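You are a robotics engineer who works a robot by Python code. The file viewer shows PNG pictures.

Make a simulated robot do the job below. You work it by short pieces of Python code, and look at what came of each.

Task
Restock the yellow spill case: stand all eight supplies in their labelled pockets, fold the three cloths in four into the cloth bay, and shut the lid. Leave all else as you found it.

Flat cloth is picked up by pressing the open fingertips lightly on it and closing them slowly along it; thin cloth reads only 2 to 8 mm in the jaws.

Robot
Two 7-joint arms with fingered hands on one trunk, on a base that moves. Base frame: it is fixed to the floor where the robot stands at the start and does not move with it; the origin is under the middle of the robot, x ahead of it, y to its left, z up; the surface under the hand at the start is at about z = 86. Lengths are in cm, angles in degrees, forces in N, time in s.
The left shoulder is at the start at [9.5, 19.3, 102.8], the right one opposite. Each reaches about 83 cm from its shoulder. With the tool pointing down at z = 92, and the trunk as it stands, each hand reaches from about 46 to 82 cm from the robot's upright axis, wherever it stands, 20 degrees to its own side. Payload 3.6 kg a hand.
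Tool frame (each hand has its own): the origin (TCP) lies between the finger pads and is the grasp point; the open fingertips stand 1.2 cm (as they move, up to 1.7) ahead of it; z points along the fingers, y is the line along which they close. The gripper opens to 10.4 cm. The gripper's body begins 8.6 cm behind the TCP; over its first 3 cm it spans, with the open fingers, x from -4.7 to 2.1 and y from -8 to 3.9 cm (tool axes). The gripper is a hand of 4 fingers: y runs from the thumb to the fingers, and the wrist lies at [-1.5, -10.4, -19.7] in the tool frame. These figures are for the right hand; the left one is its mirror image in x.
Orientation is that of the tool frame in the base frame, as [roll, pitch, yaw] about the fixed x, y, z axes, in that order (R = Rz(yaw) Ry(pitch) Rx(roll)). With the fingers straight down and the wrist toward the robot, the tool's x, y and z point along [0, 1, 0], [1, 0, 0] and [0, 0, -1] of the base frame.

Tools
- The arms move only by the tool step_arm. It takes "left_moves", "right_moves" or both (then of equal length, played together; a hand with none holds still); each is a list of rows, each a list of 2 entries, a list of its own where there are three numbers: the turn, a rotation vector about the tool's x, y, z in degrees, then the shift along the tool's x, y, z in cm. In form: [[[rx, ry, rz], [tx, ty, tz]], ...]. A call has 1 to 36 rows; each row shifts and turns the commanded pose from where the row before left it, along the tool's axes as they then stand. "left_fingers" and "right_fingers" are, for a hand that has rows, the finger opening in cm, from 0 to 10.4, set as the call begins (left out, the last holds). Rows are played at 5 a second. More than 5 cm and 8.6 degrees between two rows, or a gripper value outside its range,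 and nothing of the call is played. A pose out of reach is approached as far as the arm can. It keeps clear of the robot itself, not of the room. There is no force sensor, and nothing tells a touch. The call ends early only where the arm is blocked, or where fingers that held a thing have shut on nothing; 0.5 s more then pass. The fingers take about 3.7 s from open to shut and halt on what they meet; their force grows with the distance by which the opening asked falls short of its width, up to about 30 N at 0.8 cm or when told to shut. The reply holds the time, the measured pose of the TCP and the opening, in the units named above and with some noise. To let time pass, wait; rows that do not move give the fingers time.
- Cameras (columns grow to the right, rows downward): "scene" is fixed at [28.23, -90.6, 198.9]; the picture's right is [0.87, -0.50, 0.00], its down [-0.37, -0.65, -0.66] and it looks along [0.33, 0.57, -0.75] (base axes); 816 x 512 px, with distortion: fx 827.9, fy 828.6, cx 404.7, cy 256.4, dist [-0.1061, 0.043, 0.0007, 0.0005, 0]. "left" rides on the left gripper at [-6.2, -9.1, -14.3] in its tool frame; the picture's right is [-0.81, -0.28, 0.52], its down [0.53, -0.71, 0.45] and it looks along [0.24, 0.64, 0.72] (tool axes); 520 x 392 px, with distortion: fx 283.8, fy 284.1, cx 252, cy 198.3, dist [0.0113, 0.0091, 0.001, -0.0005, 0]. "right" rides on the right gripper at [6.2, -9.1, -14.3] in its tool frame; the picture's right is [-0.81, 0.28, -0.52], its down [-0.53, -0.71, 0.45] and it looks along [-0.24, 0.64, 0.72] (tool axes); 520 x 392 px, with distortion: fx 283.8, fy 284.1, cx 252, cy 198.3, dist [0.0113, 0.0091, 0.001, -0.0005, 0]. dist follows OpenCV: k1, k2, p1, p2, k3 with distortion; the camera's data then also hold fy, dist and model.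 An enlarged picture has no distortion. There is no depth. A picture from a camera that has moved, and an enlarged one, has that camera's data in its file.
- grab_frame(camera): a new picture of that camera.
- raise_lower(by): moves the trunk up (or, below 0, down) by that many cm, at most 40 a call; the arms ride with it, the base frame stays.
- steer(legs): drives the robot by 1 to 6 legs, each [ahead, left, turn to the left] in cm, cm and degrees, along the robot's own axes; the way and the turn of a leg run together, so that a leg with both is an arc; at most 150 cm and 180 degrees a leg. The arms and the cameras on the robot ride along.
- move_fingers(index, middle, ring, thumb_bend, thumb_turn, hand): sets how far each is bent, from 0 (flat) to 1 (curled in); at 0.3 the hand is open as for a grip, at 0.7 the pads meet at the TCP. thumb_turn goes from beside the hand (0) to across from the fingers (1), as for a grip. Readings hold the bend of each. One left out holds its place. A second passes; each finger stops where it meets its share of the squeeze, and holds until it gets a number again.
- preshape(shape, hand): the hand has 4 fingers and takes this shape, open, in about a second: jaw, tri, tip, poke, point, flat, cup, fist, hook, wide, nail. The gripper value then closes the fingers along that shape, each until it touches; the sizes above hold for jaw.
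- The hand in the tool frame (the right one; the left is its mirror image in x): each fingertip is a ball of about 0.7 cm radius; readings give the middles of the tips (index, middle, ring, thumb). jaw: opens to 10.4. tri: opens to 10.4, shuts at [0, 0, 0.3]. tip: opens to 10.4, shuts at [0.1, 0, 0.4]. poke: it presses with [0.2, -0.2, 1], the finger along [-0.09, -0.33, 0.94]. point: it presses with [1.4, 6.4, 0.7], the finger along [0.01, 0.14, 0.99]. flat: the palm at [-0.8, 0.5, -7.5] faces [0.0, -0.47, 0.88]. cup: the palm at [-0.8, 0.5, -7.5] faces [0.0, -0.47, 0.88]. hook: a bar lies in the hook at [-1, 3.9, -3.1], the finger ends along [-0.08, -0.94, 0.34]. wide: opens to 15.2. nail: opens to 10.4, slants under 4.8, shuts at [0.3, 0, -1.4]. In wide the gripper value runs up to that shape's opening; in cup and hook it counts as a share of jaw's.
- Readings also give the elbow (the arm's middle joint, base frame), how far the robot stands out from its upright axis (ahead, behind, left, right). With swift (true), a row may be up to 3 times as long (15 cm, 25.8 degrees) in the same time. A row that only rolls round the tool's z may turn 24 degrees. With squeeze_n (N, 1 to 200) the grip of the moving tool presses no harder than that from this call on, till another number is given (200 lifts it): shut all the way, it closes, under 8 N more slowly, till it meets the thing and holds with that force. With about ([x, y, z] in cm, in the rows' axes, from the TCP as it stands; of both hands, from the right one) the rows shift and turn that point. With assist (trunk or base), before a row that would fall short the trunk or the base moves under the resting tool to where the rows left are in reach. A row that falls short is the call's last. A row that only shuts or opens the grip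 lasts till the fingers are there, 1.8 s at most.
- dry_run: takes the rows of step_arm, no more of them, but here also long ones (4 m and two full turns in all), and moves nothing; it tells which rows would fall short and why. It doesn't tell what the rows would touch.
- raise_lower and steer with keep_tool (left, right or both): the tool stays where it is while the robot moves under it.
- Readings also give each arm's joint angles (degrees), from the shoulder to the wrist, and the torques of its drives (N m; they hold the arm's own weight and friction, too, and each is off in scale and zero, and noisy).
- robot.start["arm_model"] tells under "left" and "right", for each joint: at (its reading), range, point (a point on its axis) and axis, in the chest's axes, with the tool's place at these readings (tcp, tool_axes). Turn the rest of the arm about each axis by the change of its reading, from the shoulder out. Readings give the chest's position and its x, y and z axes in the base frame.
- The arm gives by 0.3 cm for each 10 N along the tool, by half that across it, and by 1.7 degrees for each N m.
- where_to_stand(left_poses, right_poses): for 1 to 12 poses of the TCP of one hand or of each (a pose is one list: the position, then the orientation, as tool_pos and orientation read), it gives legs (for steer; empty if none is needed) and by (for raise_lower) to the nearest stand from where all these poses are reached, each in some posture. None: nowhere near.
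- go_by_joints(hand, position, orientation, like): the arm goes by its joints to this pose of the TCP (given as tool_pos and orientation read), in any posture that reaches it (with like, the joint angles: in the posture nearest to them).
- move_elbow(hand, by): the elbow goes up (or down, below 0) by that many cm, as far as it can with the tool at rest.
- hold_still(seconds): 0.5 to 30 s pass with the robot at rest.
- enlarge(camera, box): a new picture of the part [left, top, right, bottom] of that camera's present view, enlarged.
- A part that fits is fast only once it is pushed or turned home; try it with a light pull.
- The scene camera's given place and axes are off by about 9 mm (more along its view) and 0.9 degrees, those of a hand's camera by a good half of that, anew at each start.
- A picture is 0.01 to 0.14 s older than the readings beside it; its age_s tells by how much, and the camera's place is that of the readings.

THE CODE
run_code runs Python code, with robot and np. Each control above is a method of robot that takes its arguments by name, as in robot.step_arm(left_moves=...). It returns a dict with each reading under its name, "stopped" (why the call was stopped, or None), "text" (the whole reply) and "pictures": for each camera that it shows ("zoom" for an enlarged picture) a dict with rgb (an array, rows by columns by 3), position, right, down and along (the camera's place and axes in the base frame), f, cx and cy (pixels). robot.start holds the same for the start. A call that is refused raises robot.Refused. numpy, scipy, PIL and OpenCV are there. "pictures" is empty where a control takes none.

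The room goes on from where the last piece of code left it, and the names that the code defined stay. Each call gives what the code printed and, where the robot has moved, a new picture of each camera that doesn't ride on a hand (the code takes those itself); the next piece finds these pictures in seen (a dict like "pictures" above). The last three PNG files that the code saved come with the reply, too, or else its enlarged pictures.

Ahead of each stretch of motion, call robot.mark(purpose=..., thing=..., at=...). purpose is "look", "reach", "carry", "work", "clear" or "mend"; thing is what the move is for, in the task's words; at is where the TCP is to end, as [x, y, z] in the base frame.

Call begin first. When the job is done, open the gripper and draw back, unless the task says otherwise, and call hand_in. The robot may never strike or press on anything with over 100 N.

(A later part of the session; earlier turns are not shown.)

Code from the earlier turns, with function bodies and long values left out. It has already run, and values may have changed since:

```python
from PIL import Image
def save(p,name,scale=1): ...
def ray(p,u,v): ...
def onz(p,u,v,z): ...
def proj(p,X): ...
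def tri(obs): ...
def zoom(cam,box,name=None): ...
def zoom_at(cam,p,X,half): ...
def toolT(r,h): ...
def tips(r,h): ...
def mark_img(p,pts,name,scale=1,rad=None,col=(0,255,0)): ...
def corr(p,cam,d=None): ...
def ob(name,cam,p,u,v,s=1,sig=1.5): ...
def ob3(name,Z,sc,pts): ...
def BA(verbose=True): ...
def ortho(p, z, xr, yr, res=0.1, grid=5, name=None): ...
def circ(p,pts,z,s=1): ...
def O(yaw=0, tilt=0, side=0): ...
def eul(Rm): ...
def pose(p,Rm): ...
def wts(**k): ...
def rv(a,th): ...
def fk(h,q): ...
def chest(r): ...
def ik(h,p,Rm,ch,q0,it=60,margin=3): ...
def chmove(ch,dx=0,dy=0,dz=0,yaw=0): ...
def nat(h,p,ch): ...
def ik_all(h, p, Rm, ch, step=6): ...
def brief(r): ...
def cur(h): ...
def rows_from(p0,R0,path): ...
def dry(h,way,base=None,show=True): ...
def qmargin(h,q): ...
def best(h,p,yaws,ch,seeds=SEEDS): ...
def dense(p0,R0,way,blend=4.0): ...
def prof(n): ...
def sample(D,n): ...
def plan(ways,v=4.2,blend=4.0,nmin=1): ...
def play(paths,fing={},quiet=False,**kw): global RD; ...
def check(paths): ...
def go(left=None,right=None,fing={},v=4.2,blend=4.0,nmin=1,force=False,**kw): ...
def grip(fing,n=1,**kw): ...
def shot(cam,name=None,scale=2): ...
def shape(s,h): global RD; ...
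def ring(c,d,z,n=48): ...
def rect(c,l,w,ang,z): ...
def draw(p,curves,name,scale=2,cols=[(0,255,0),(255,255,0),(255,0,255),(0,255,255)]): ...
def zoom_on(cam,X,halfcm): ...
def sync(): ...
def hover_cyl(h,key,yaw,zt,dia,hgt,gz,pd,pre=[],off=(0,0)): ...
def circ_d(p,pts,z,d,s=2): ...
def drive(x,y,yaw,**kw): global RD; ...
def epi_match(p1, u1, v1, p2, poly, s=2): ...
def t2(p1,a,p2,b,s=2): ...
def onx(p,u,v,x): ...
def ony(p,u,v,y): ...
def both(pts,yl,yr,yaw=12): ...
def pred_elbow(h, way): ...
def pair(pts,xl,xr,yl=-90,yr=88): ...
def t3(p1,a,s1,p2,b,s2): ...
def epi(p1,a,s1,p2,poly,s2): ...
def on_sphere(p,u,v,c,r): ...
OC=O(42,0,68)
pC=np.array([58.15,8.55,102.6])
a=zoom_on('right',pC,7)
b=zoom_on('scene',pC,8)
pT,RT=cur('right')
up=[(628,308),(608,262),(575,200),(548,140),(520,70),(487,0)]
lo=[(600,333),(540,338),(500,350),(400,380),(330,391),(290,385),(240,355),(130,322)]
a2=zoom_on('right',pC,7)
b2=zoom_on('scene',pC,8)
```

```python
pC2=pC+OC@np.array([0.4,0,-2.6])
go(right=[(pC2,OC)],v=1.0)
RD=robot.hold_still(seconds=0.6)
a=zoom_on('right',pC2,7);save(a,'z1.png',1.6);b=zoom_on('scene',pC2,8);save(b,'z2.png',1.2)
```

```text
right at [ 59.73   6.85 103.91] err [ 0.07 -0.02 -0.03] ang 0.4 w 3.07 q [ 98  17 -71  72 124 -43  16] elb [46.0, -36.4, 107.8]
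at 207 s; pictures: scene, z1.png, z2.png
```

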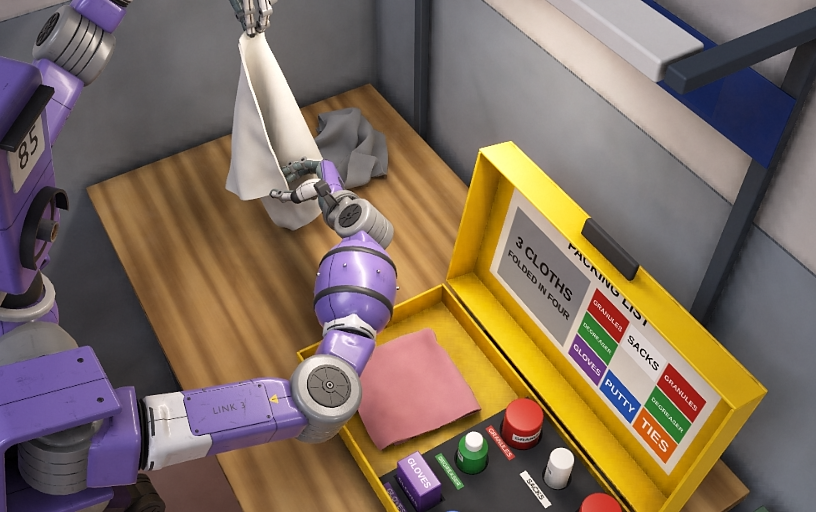

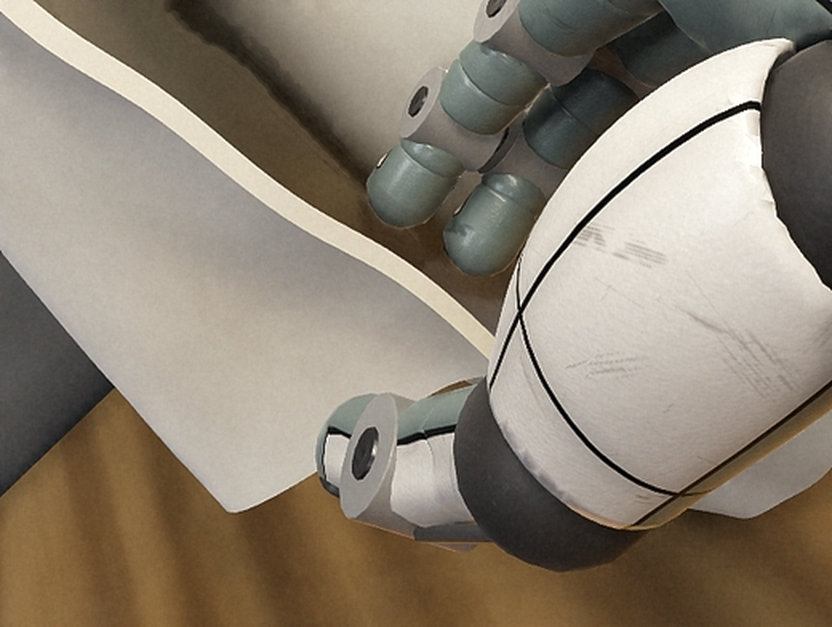

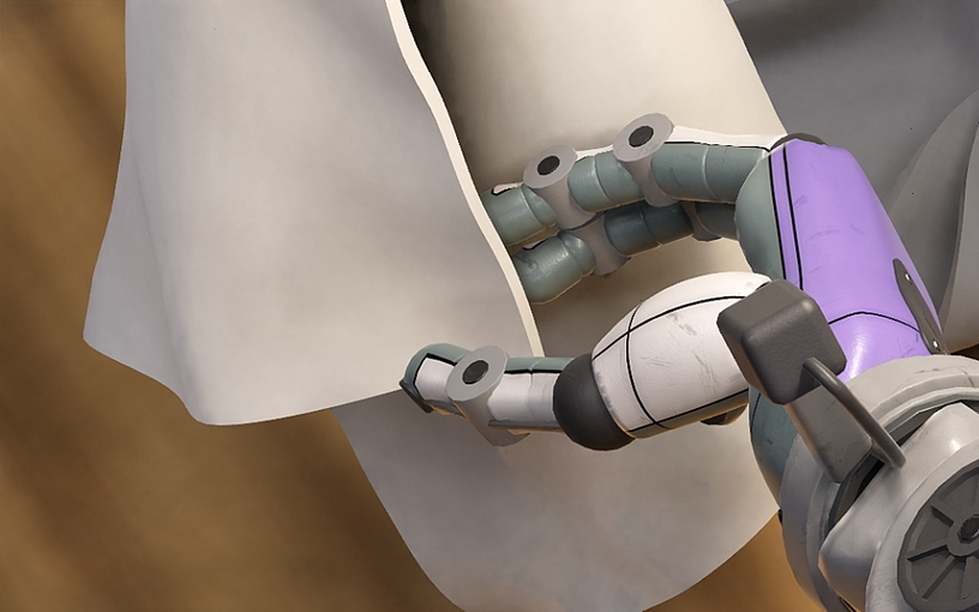

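```python
a2=zoom_on('right',pC2,7);b2=zoom_on('scene',pC2,8);save(a2,'z1.png',1.6);save(b2,'z2.png',1.2)
pT,RT=cur('right')
up=[(537,357),(522,300),(490,235),(462,175),(440,110),(408,45),(395,0)]
for uv in[(490,350),(440,302),(380,258),(300,212)]:
    e,X,q=epi(a,uv,1.6,b,up,1.2);print(e,X,RT.T@(X-pT),q)
```

```text
0.01 [ 60.16   5.9  103.11] [-1.13 -0.32 -0.66] [535.75 352.25]
0.0 [ 60.1    6.08 104.38] [ 0.12 -0.24 -0.97] [524.5 309.5]
0.01 [ 59.89   6.33 105.61] [ 1.38 -0.23 -1.12] [506.  267.5]
0.0 [ 59.52   6.31 107.2 ] [ 2.94 -0.52 -1.51] [484.17 222.5 ]
at 209 s; pictures: z1.png, z2.png
```

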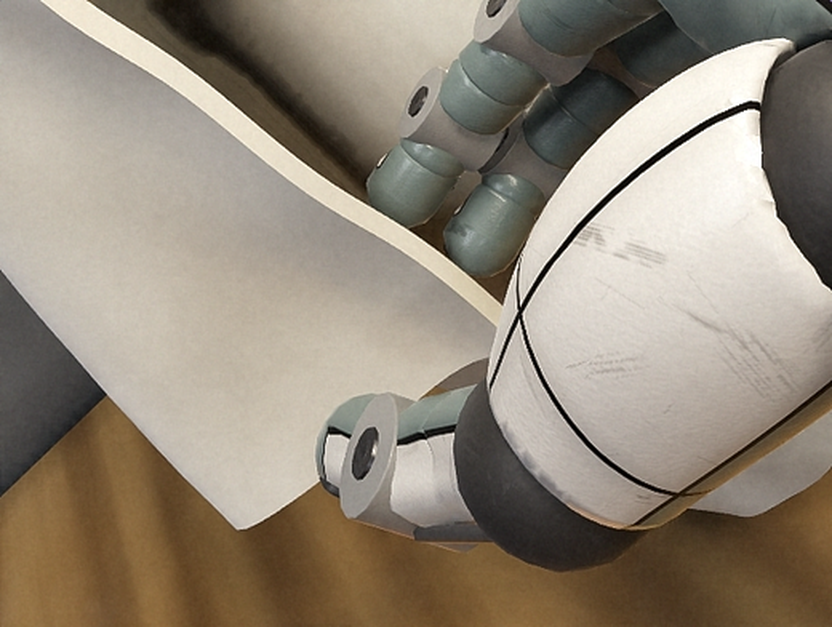

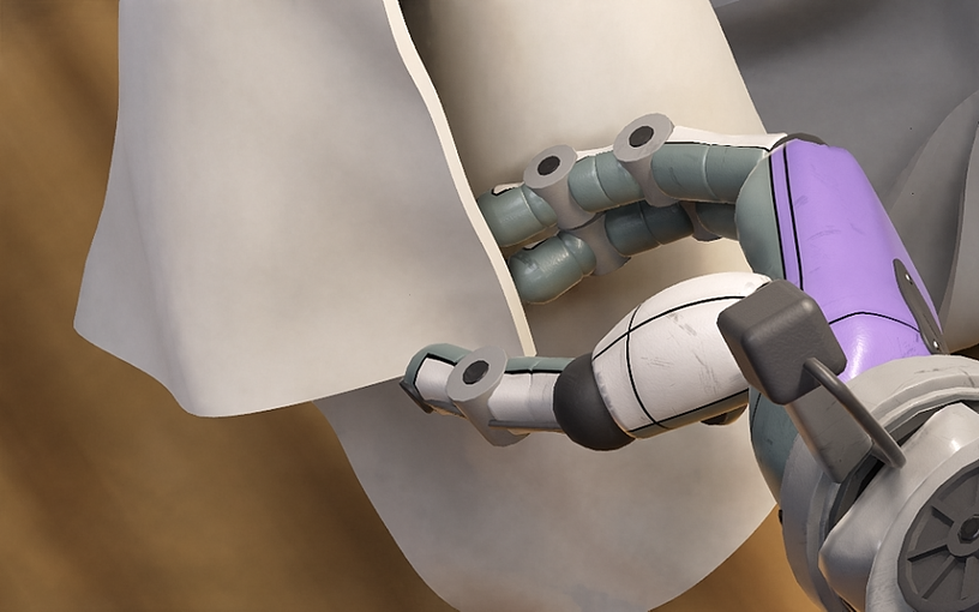

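```python
play({'right':[(pC2+OC@np.array([0.1,0,0.3]),OC)]},{'right':0},squeeze_n=25)
print(RD['right_fingertips'])
save(zoom_on('right',pC2,6),'z3.png',1.3)
YL,YR=17.0,-10.8
wl=[((56,16,125),O(-40,10)),((52,YL,121.5),O(-15,10))]
wr=[((57,-3,110),O(25,3,35)),((52,YR,121.5),O(12,10))]
print(pred_elbow('left',wl))
robot.mark(purpose='work',thing='white cloth',at=[52,YR,121.5])
go(left=wl,right=wr,v=3.0,blend=5)
RD=robot.hold_still(seconds=0.6)
L7=corr(shot('left','z1.png'),'left');R7=corr(shot('right','z2.png'),'right')
```

```text
right at [ 59.51   7.13 103.9 ] err [ 0.06  0.03 -0.03] ang 0.3 w 2.11 q [ 98  16 -71  72 124 -43  16] elb [46.0, -36.3, 107.8]
[[0.9, 1.48, 0.34], [-0.88, 1.58, 0.4], [-2.56, -0.67, -5.48], [0.02, -1.93, 0.25]]
[33.7 35.8]
left at [ 52.03  17.15 121.53] err [0.03 0.15 0.03] ang 0.3 w 0.0 q [144  75 -76 114  96 -79  23] elb [19.7, 35.9, 122.6]
right at [ 51.96 -10.79 121.47] err [-0.04  0.01 -0.03] ang 0.5 w 0.0 q [153  30 -82 118  82 -91  83] elb [40.4, -43.7, 134.1]
at 214 s; pictures: scene, z3.png, z1.png, z2.png
```

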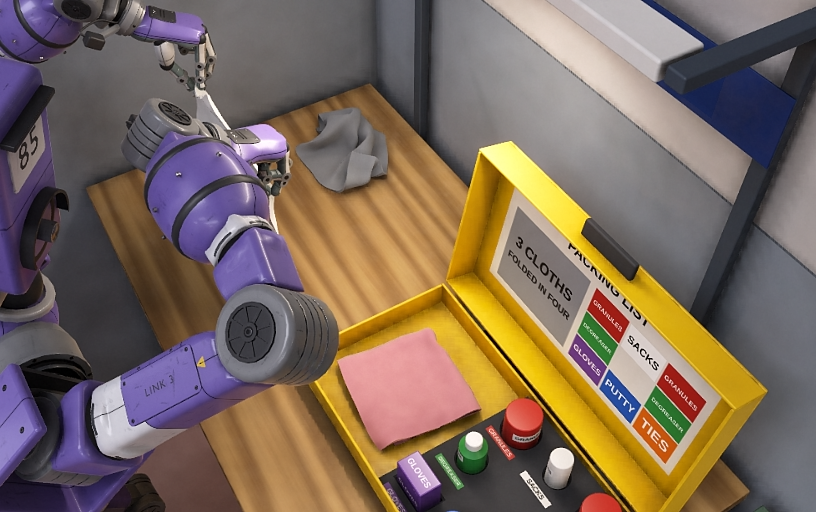

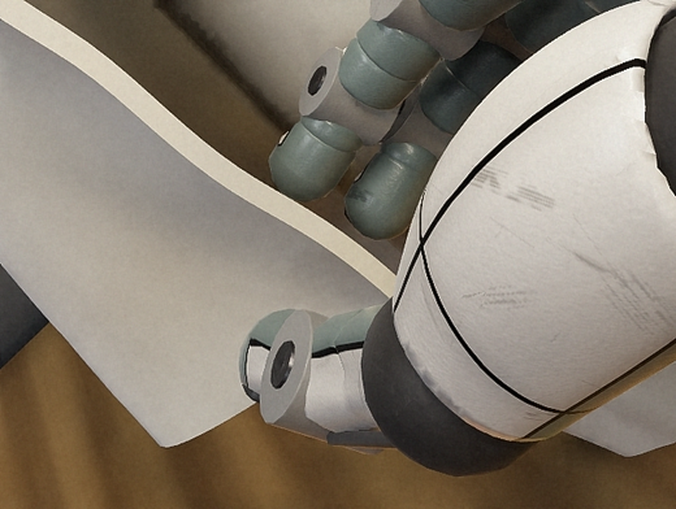

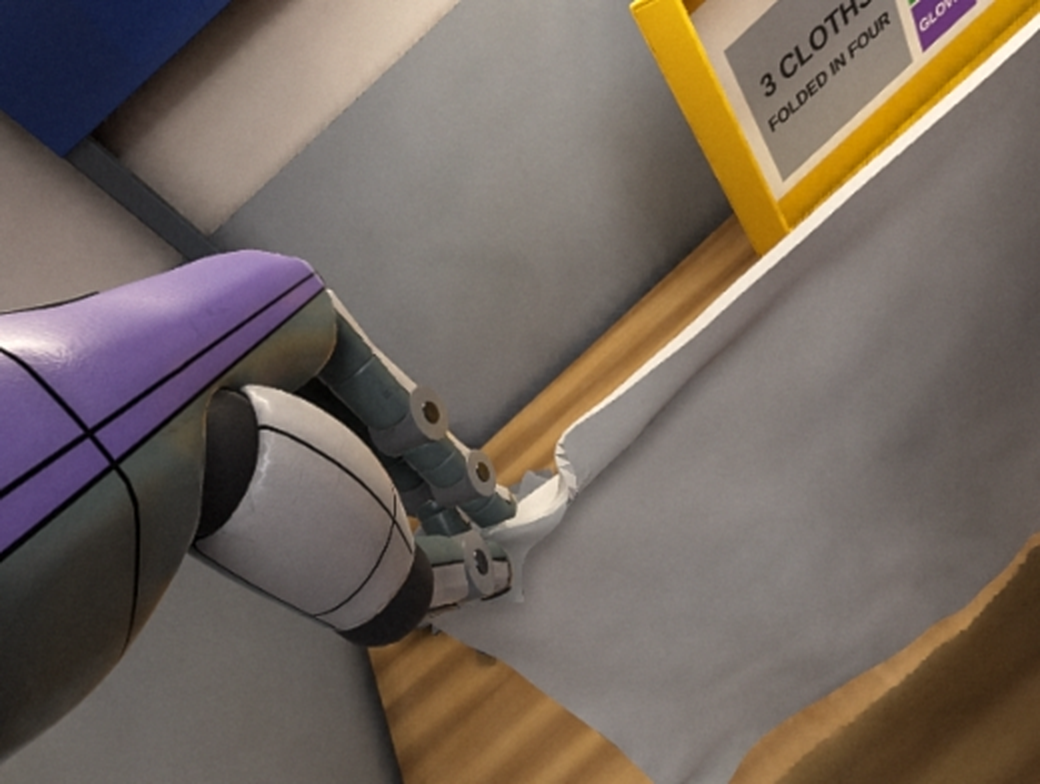

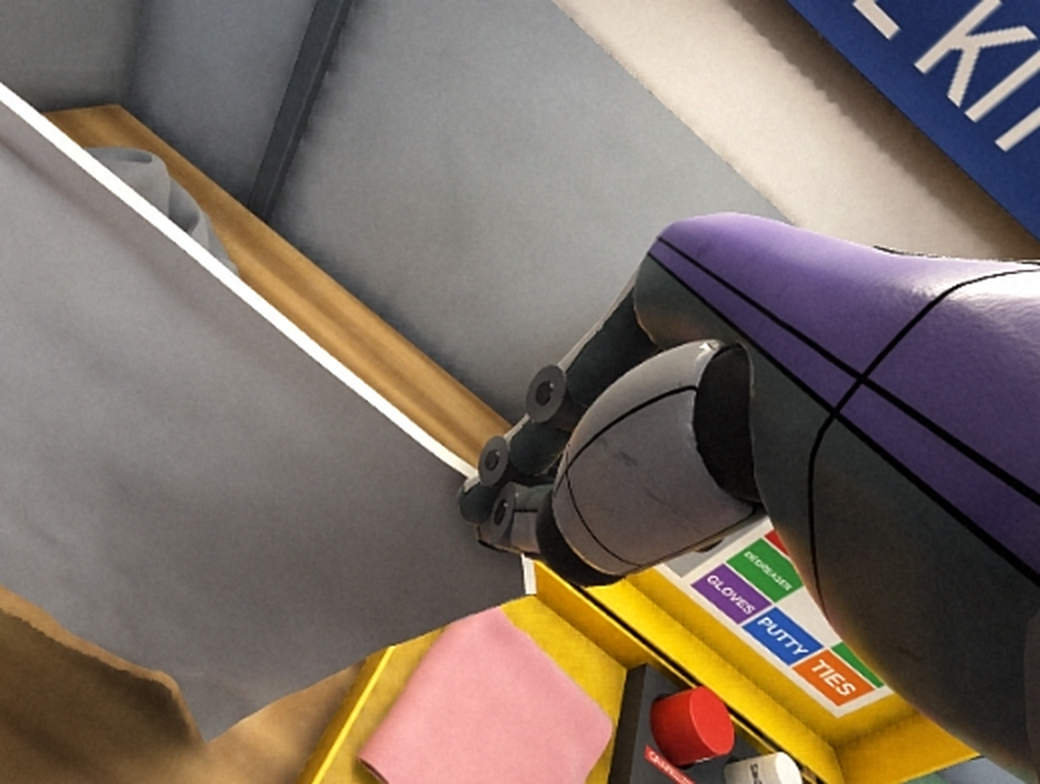

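```python
print(RD['right_fingertips'],RD['left_fingertips'])
X=cur('right')[0]
a=zoom_on('right',X,5);a['rgb']=np.clip((a['rgb']/255.)**0.6*255,0,255).astype(np.uint8);save(a,'z1.png',1.6);b=zoom_on('scene',X,7);save(b,'z2.png',1.2)
print([onx(R7,u/2,v/2,52) for u,v in[(205,742),(530,595)]])
```

```text
[[0.82, -0.52, 0.2], [-0.68, 0.42, 0.6], [-2.51, -0.54, -6.64], [-0.07, -0.57, 0.28]] [[-0.73, 0.06, 0.26], [0.85, 0.06, 0.36], [2.47, -0.54, -6.7], [-0.01, -1.57, 0.32]]
[array([52.  , -9.96, 84.73]), array([ 52.  , -13.76, 118.65])]
at 218 s; pictures: z1.png, z2.png
```

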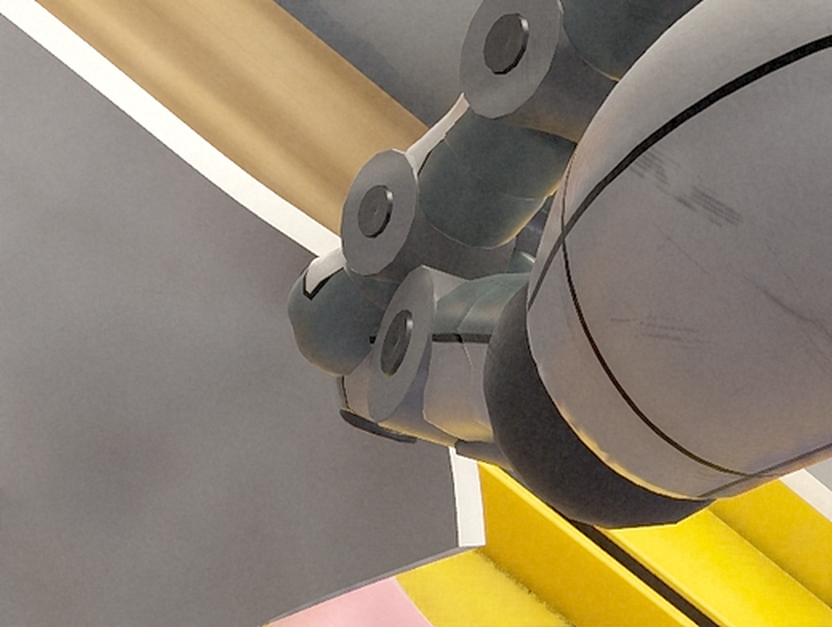

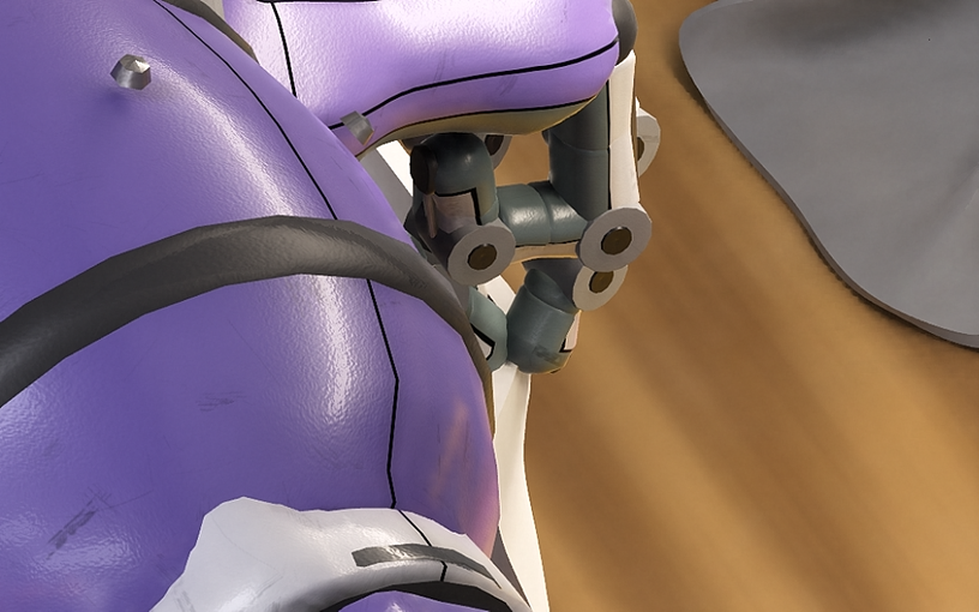

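```python
YL,YR=16.3,-11.1
wl=[((x,YL,z_),O(-15,t)) for x,z_,t in[(50.5,119.8,8),(51.5,116.3,5),(59.5,109.8,0),(68,102.5,0),(74.5,96.8,0)]]
wr=[((x,YR,z_),O(12,t)) for x,z_,t in[(50.5,122,8),(51.7,118.4,5),(60.2,111.6,0),(69.2,104,0),(76,98,0)]]
robot.mark(purpose='work',thing='white cloth',at=[74.5,YL,96.8])
go(left=wl,right=wr,v=2.4,blend=3)
S8=corr(zoom('scene',[160,160,420,390]),'scene')
ortho(S8,86.45,(38,80),(-20,30),0.05,5,'z1.png')
Image.fromarray(np.hstack([shot('left')['rgb'],shot('right')['rgb']])).resize((1560,588),Image.LANCZOS).save('z2.png')
```

```text
left at [74.54 16.29 96.8 ] err [ 0.04 -0.01  0.  ] ang 0.2 w 0.0 q [116  42 -88  65  87 -53   3] elb [36.5, 26.5, 116.7]
right at [ 75.96 -11.18  98.  ] err [-0.04 -0.08  0.  ] ang 0.3 w 0.0 q [122  18 -96  69  67 -61  52] elb [47.4, -36.9, 119.1]
at 222 s; pictures: scene, z1.png, z2.png
```

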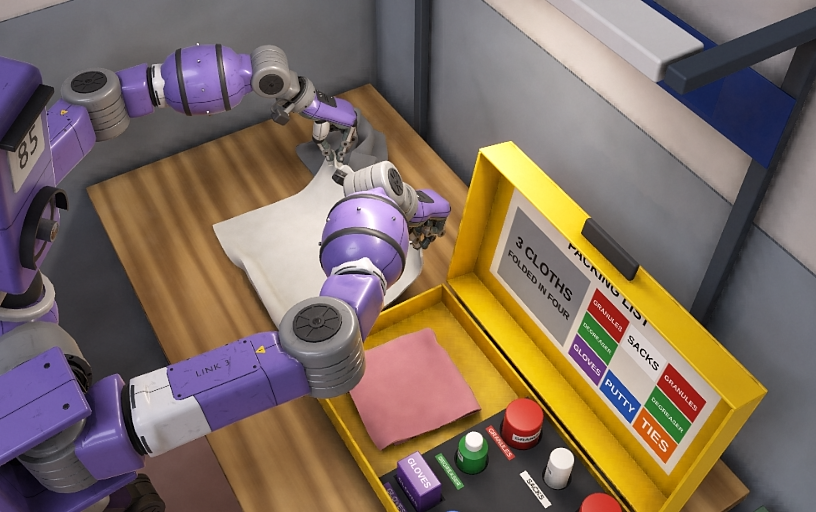

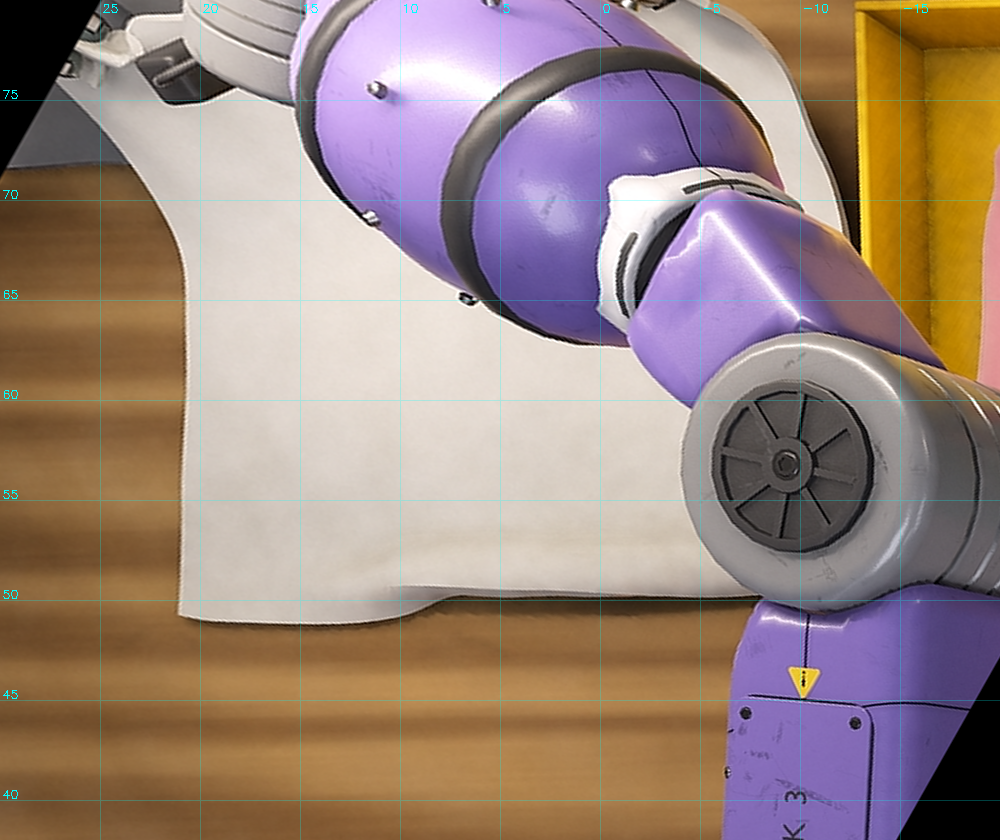

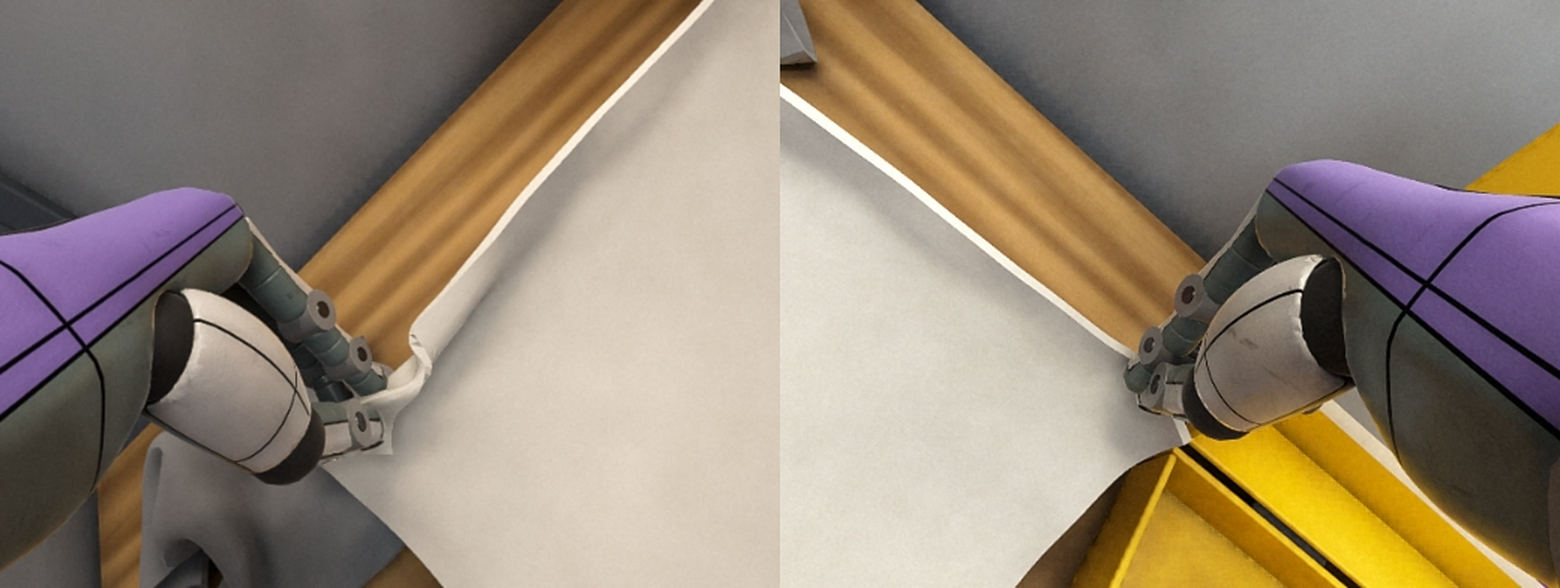

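```python
go(left=[((78.7,YL,98),O(-15))],right=[((80.0,YR+0.2,99.2),O(15,0,-12))],v=1.3)
S8=corr(zoom('scene',[160,160,420,390]),'scene')
ortho(S8,86.45,(38,80),(-20,30),0.05,5,'z1.png')
```

```text
left at [78.78 16.26 98.02] err [ 0.08 -0.04  0.02] ang 0.2 w 0.0 q [116  31 -85  44  91 -55  -9] elb [40.1, 21.5, 116.9]
right at [ 79.95 -10.98  99.15] err [-0.05 -0.08 -0.05] ang 0.3 w 0.0 q [122   6 -98  49  67 -63  36] elb [47.6, -30.4, 119.5]
at 225 s; pictures: scene, z1.png
```

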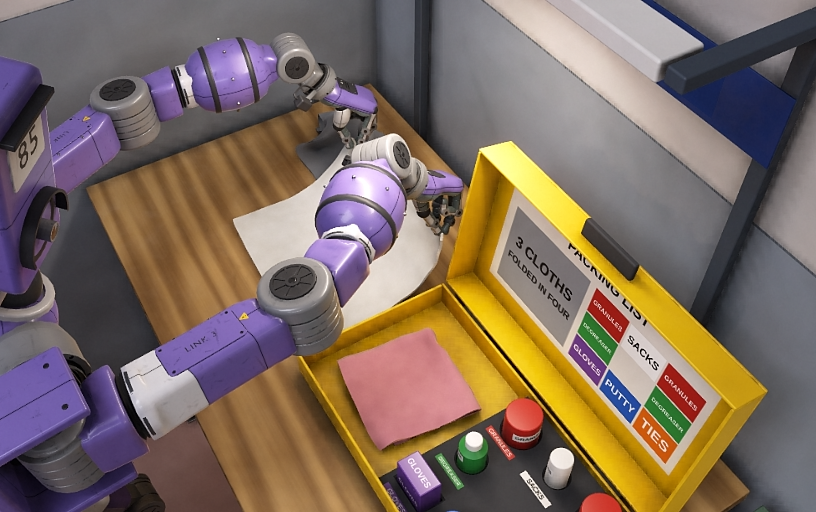

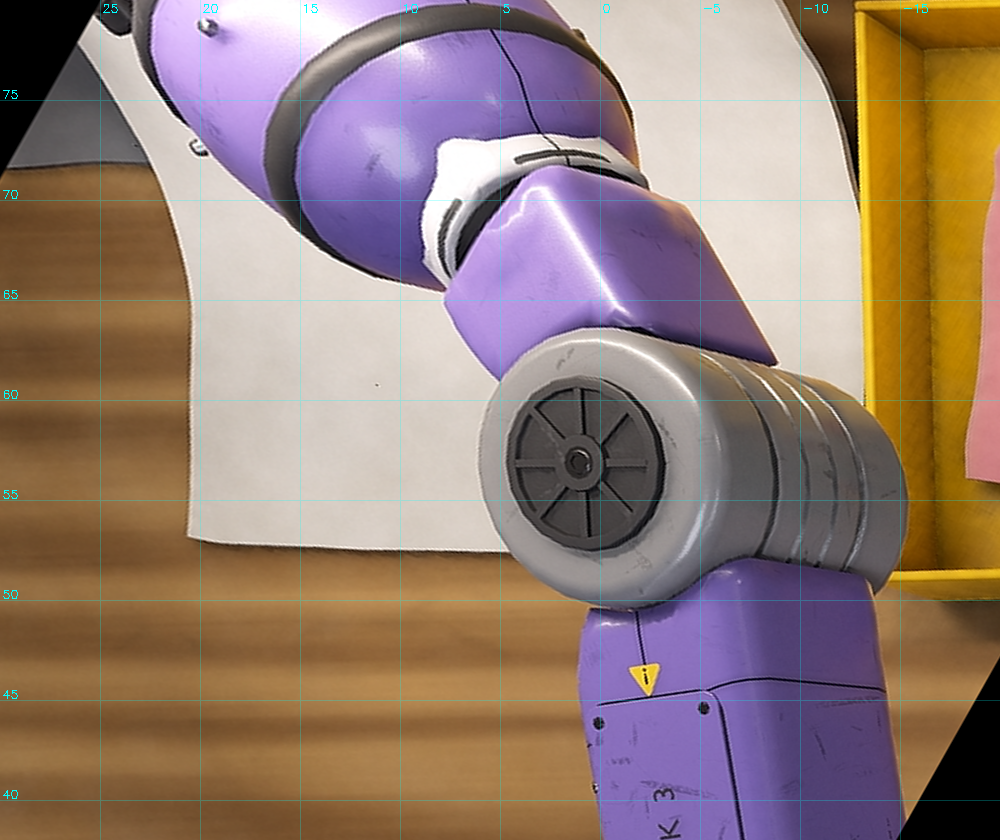

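```python
YL,YR=17.3,-10.2
wl=[((76.5,16.6,96.3),O(-17,2)),((70,YL,97.3),O(-22,4)),((60,YL,93),O(-32,5))]
wr=[((76.5,-10.7,97.6),O(15,2,-6)),((69,YR,98.6),O(15,8)),((58.3,YR,94),O(15,15))]
robot.mark(purpose='work',thing='white cloth',at=[55.5,YL,88.4])
go(left=wl,right=wr,v=2.4,blend=3)
L9=corr(shot('left','z1.png'),'left');R9=corr(shot('right','z2.png'),'right');S9=corr(zoom('scene',[190,140,450,370]),'scene');save(S9,'z3.png',1.5)
```

```text
left at [60.05 17.23 93.06] err [ 0.05 -0.07  0.06] ang 0.4 w 0.0 q [106  70 -86 102  91 -42  -8] elb [23.6, 35.1, 114.9]
right at [ 58.32 -10.17  94.  ] err [0.02 0.03 0.  ] ang 0.5 w 0.0 q [ 119   30 -106  124   29  -78   97] elb [45.8, -43.6, 117.1]
at 228 s; pictures: scene, z1.png, z2.png, z3.png
```

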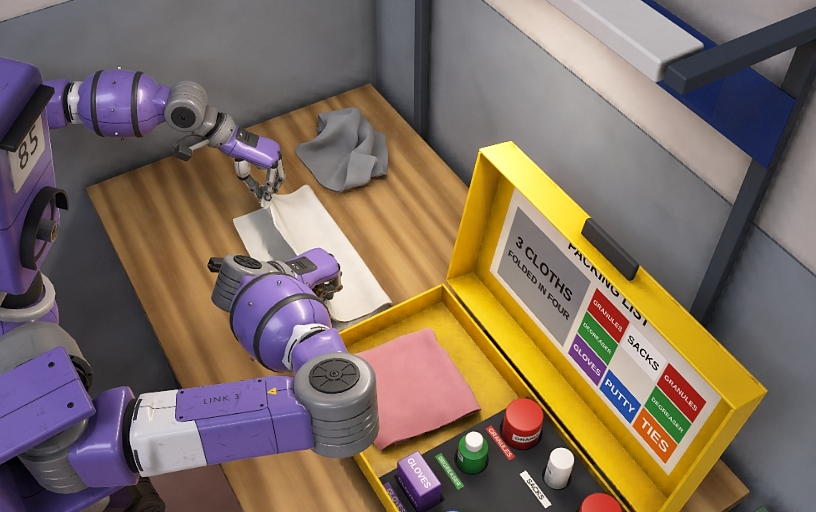

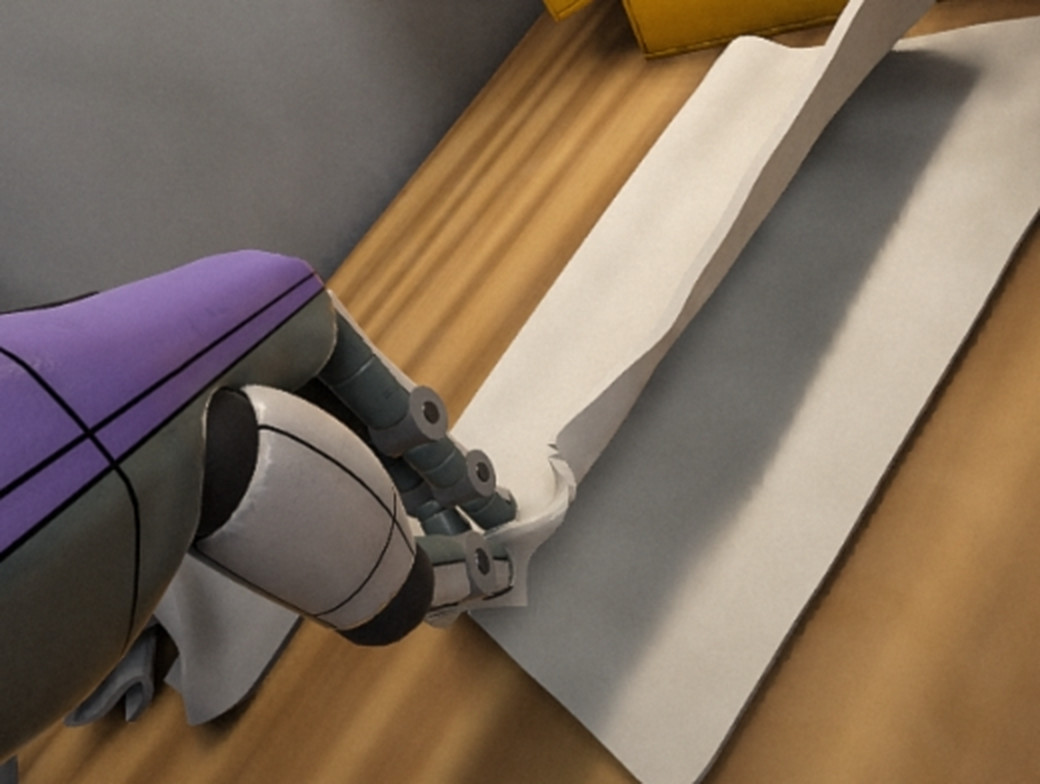

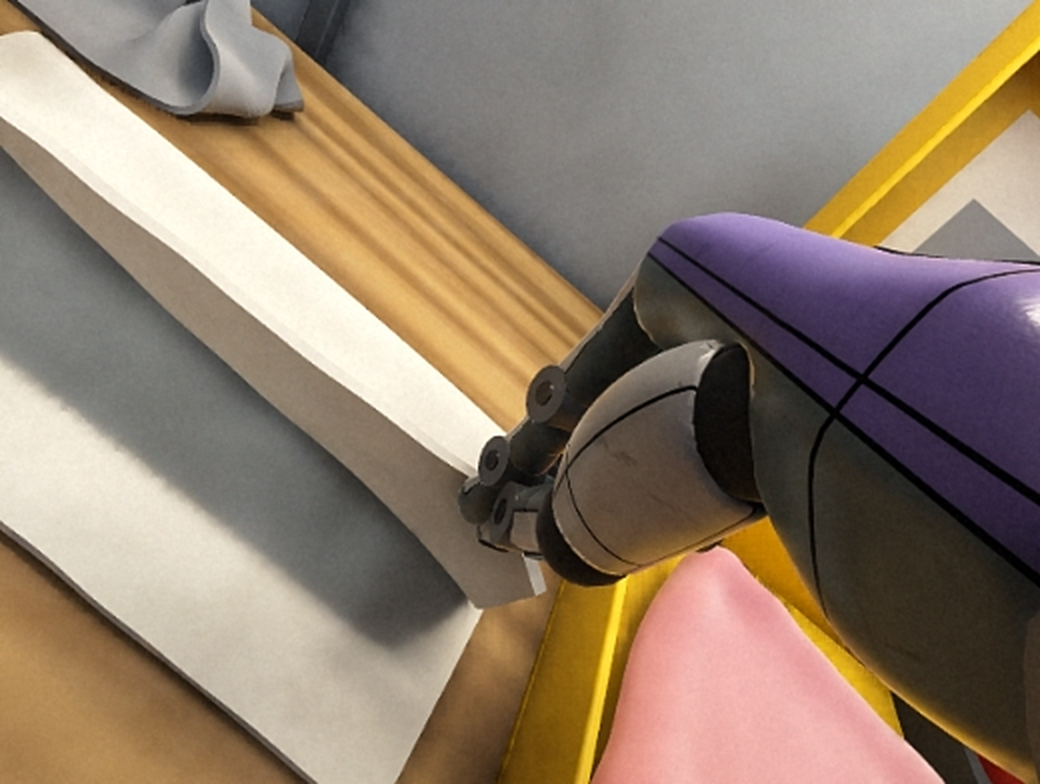

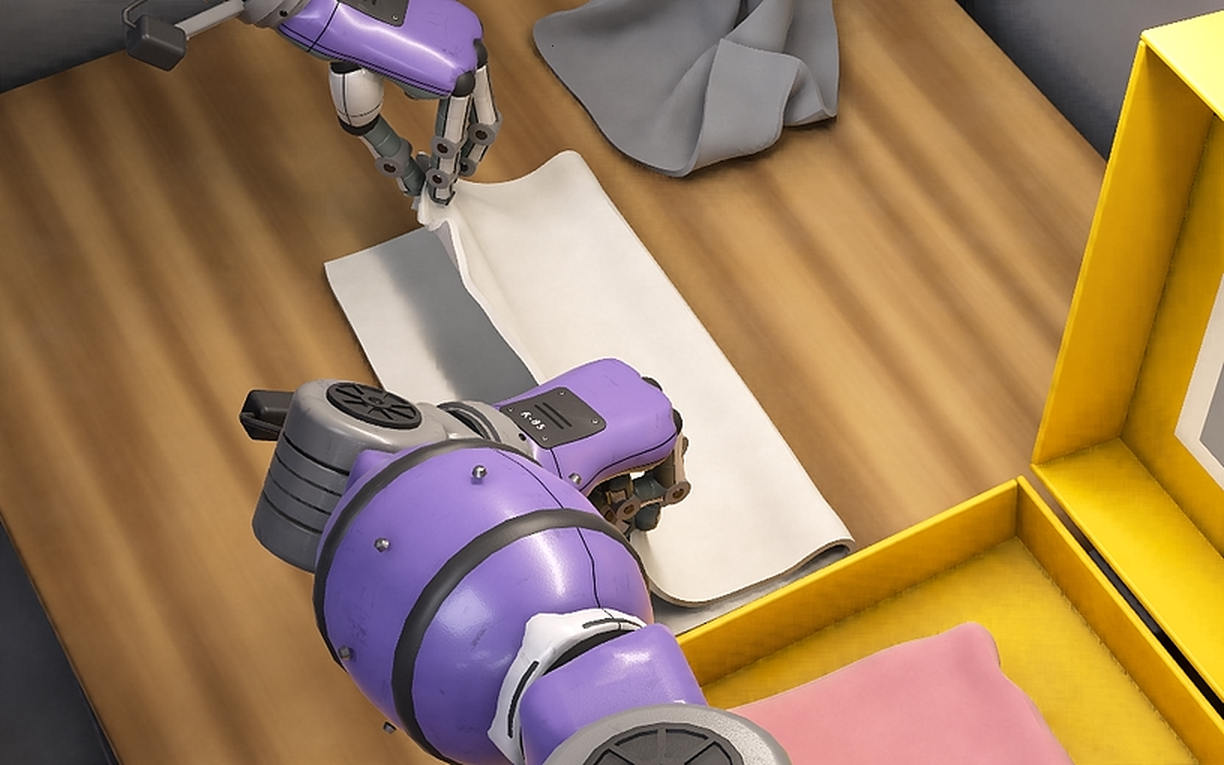

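```python
print('right edge',[onz(R9,u/2,v/2,86.4) for u,v in[(482,610),(395,783)]],'hem',[onz(R9,u/2,v/2,86.4) for u,v in[(315,783),(160,655),(0,522)]])
print('left edge',[onz(L9,u/2,v/2,86.4) for u,v in[(470,612),(640,783)]],'hem',[onz(L9,u/2,v/2,86.4) for u,v in[(697,783),(900,440),(1040,205)]])
print('fold',[onz(S9,u/1.5,v/1.5,87.3) for u,v in[(580,155),(715,345),(853,543)]])
```

```text
right edge [array([ 60.92, -13.3 ,  86.4 ]), array([ 53.8 , -13.29,  86.4 ])] hem [array([ 52.45, -11.17,  86.4 ]), array([52.41, -5.48, 86.4 ]), array([52.45,  0.28, 86.4 ])]
left edge [array([63.06, 20.41, 86.4 ]), array([54.16, 20.55, 86.4 ])] hem [array([52.85, 19.43, 86.4 ]), array([52.5 ,  7.18, 86.4 ]), array([52.33, -2.99, 86.4 ])]
fold [array([69.56, 20.66, 87.3 ]), array([69.59,  3.08, 87.3 ]), array([ 69.5 , -12.97,  87.3 ])]
at 228 s; pictures: none, as the robot has not moved
```

```python
wl=[((56.2,17.5,90.2),O(-40,2)),((55.7,17.6,88.2),O(-42,0))]
wr=[((53.6,-10.2,90.5),O(15,17)),((52.4,-10.2,88.7),O(15,17))]
go(left=wl,right=wr,v=1.8,blend=1.5)
robot.mark(purpose='clear',thing='white cloth',at=[55.7,17.6,95])
grip({'left':3.6,'right':3.6})
save(zoom_on('left',(55.7,17.6,87.5),6),'z1.png',1.3);save(zoom_on('right',(52.4,-10.2,87.5),6),'z2.png',1.3)
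S10=corr(zoom('scene',[190,140,450,370]),'scene');ortho(S10,86.8,(45,77),(-18,26),0.04,5,'z3.png')
```

```text
left at [55.8  17.5  88.26] err [ 0.1  -0.1   0.06] ang 0.5 w 0.0 q [104  72 -90 102  98 -42 -24] elb [22.5, 35.5, 114.3]
right at [ 52.41 -10.05  88.74] err [0.01 0.15 0.04] ang 0.4 w 0.0 q [ 110   27 -112  132   15  -88  106] elb [45.9, -42.1, 112.5]
left at [55.78 17.51 88.16] err [ 0.08 -0.09 -0.04] ang 0.5 w 3.74 q [104  72 -90 102  98 -42 -24] elb [22.5, 35.4, 114.3]
right at [ 52.41 -10.08  88.72] err [0.01 0.12 0.02] ang 0.3 w 3.66 q [ 111   27 -112  132   15  -88  106] elb [45.9, -42.1, 112.5]
at 230 s; pictures: scene, z1.png, z2.png, z3.png
```

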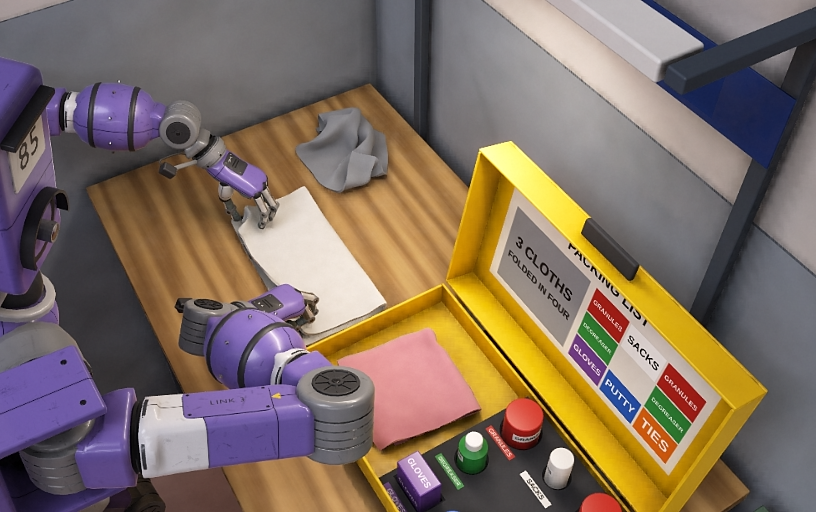

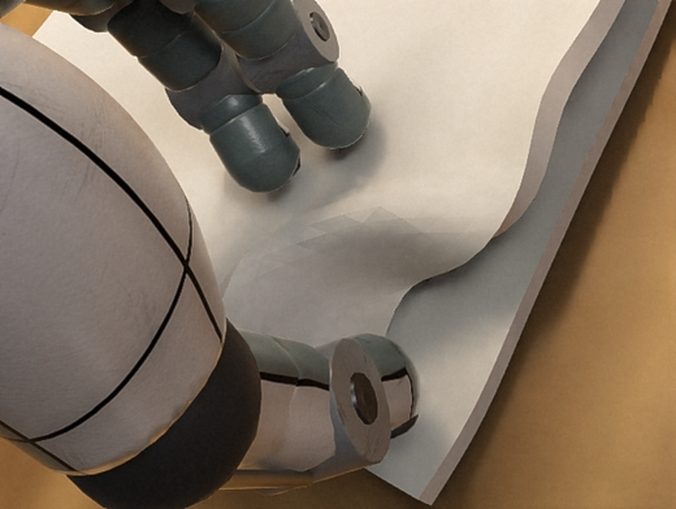

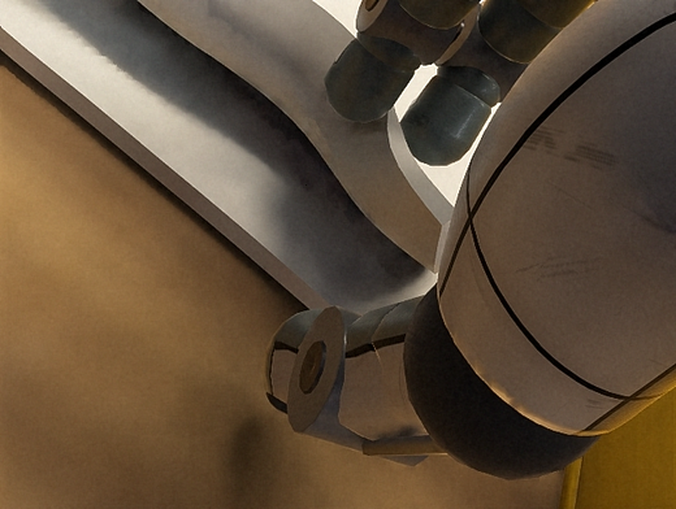

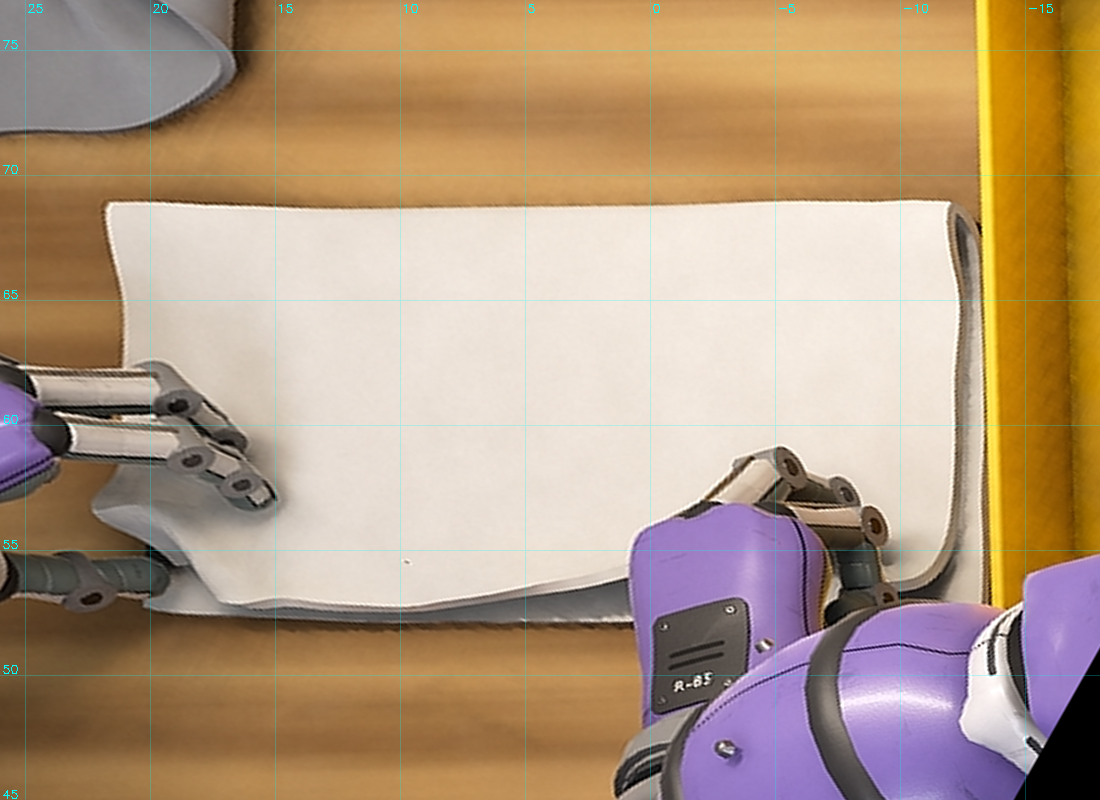

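```python
YC=3.65
wl=[((55.6,17.7,95),O(-45)),((55.2,YC,96),O(-90))]
wr=[((50.0,-10.2,89.2),O(15,15)),((50.5,-10.2,95),O(22,8)),((66.4,YC,96),O(85))]
robot.mark(purpose='reach',thing='white cloth',at=[55.2,YC,87.5])
print(check(plan({'left':wl,'right':wr},blend=1.2)))
go(left=wl,right=wr,v=3.2,blend=1.2,fing={'left':4.6,'right':4.6})
L10=corr(shot('left','z1.png'),'left');R10=corr(shot('right','z2.png'),'right')
S10=corr(zoom('scene',[190,140,450,370]),'scene');ortho(S10,86.8,(45,77),(-18,26),0.04,5,'z3.png')
```

```text
True
left at [55.25  3.61 96.02] err [ 0.05 -0.04  0.02] ang 0.3 w 4.55 q [111  52 -83  96 116 -69 -56] elb [32.7, 30.1, 114.9]
right at [66.39  3.65 95.96] err [-0.01  0.   -0.04] ang 0.3 w 4.48 q [116   2 -89  51 110 -58 -38] elb [47.4, -28.3, 116.1]
at 234 s; pictures: scene, z1.png, z2.png, z3.png
```

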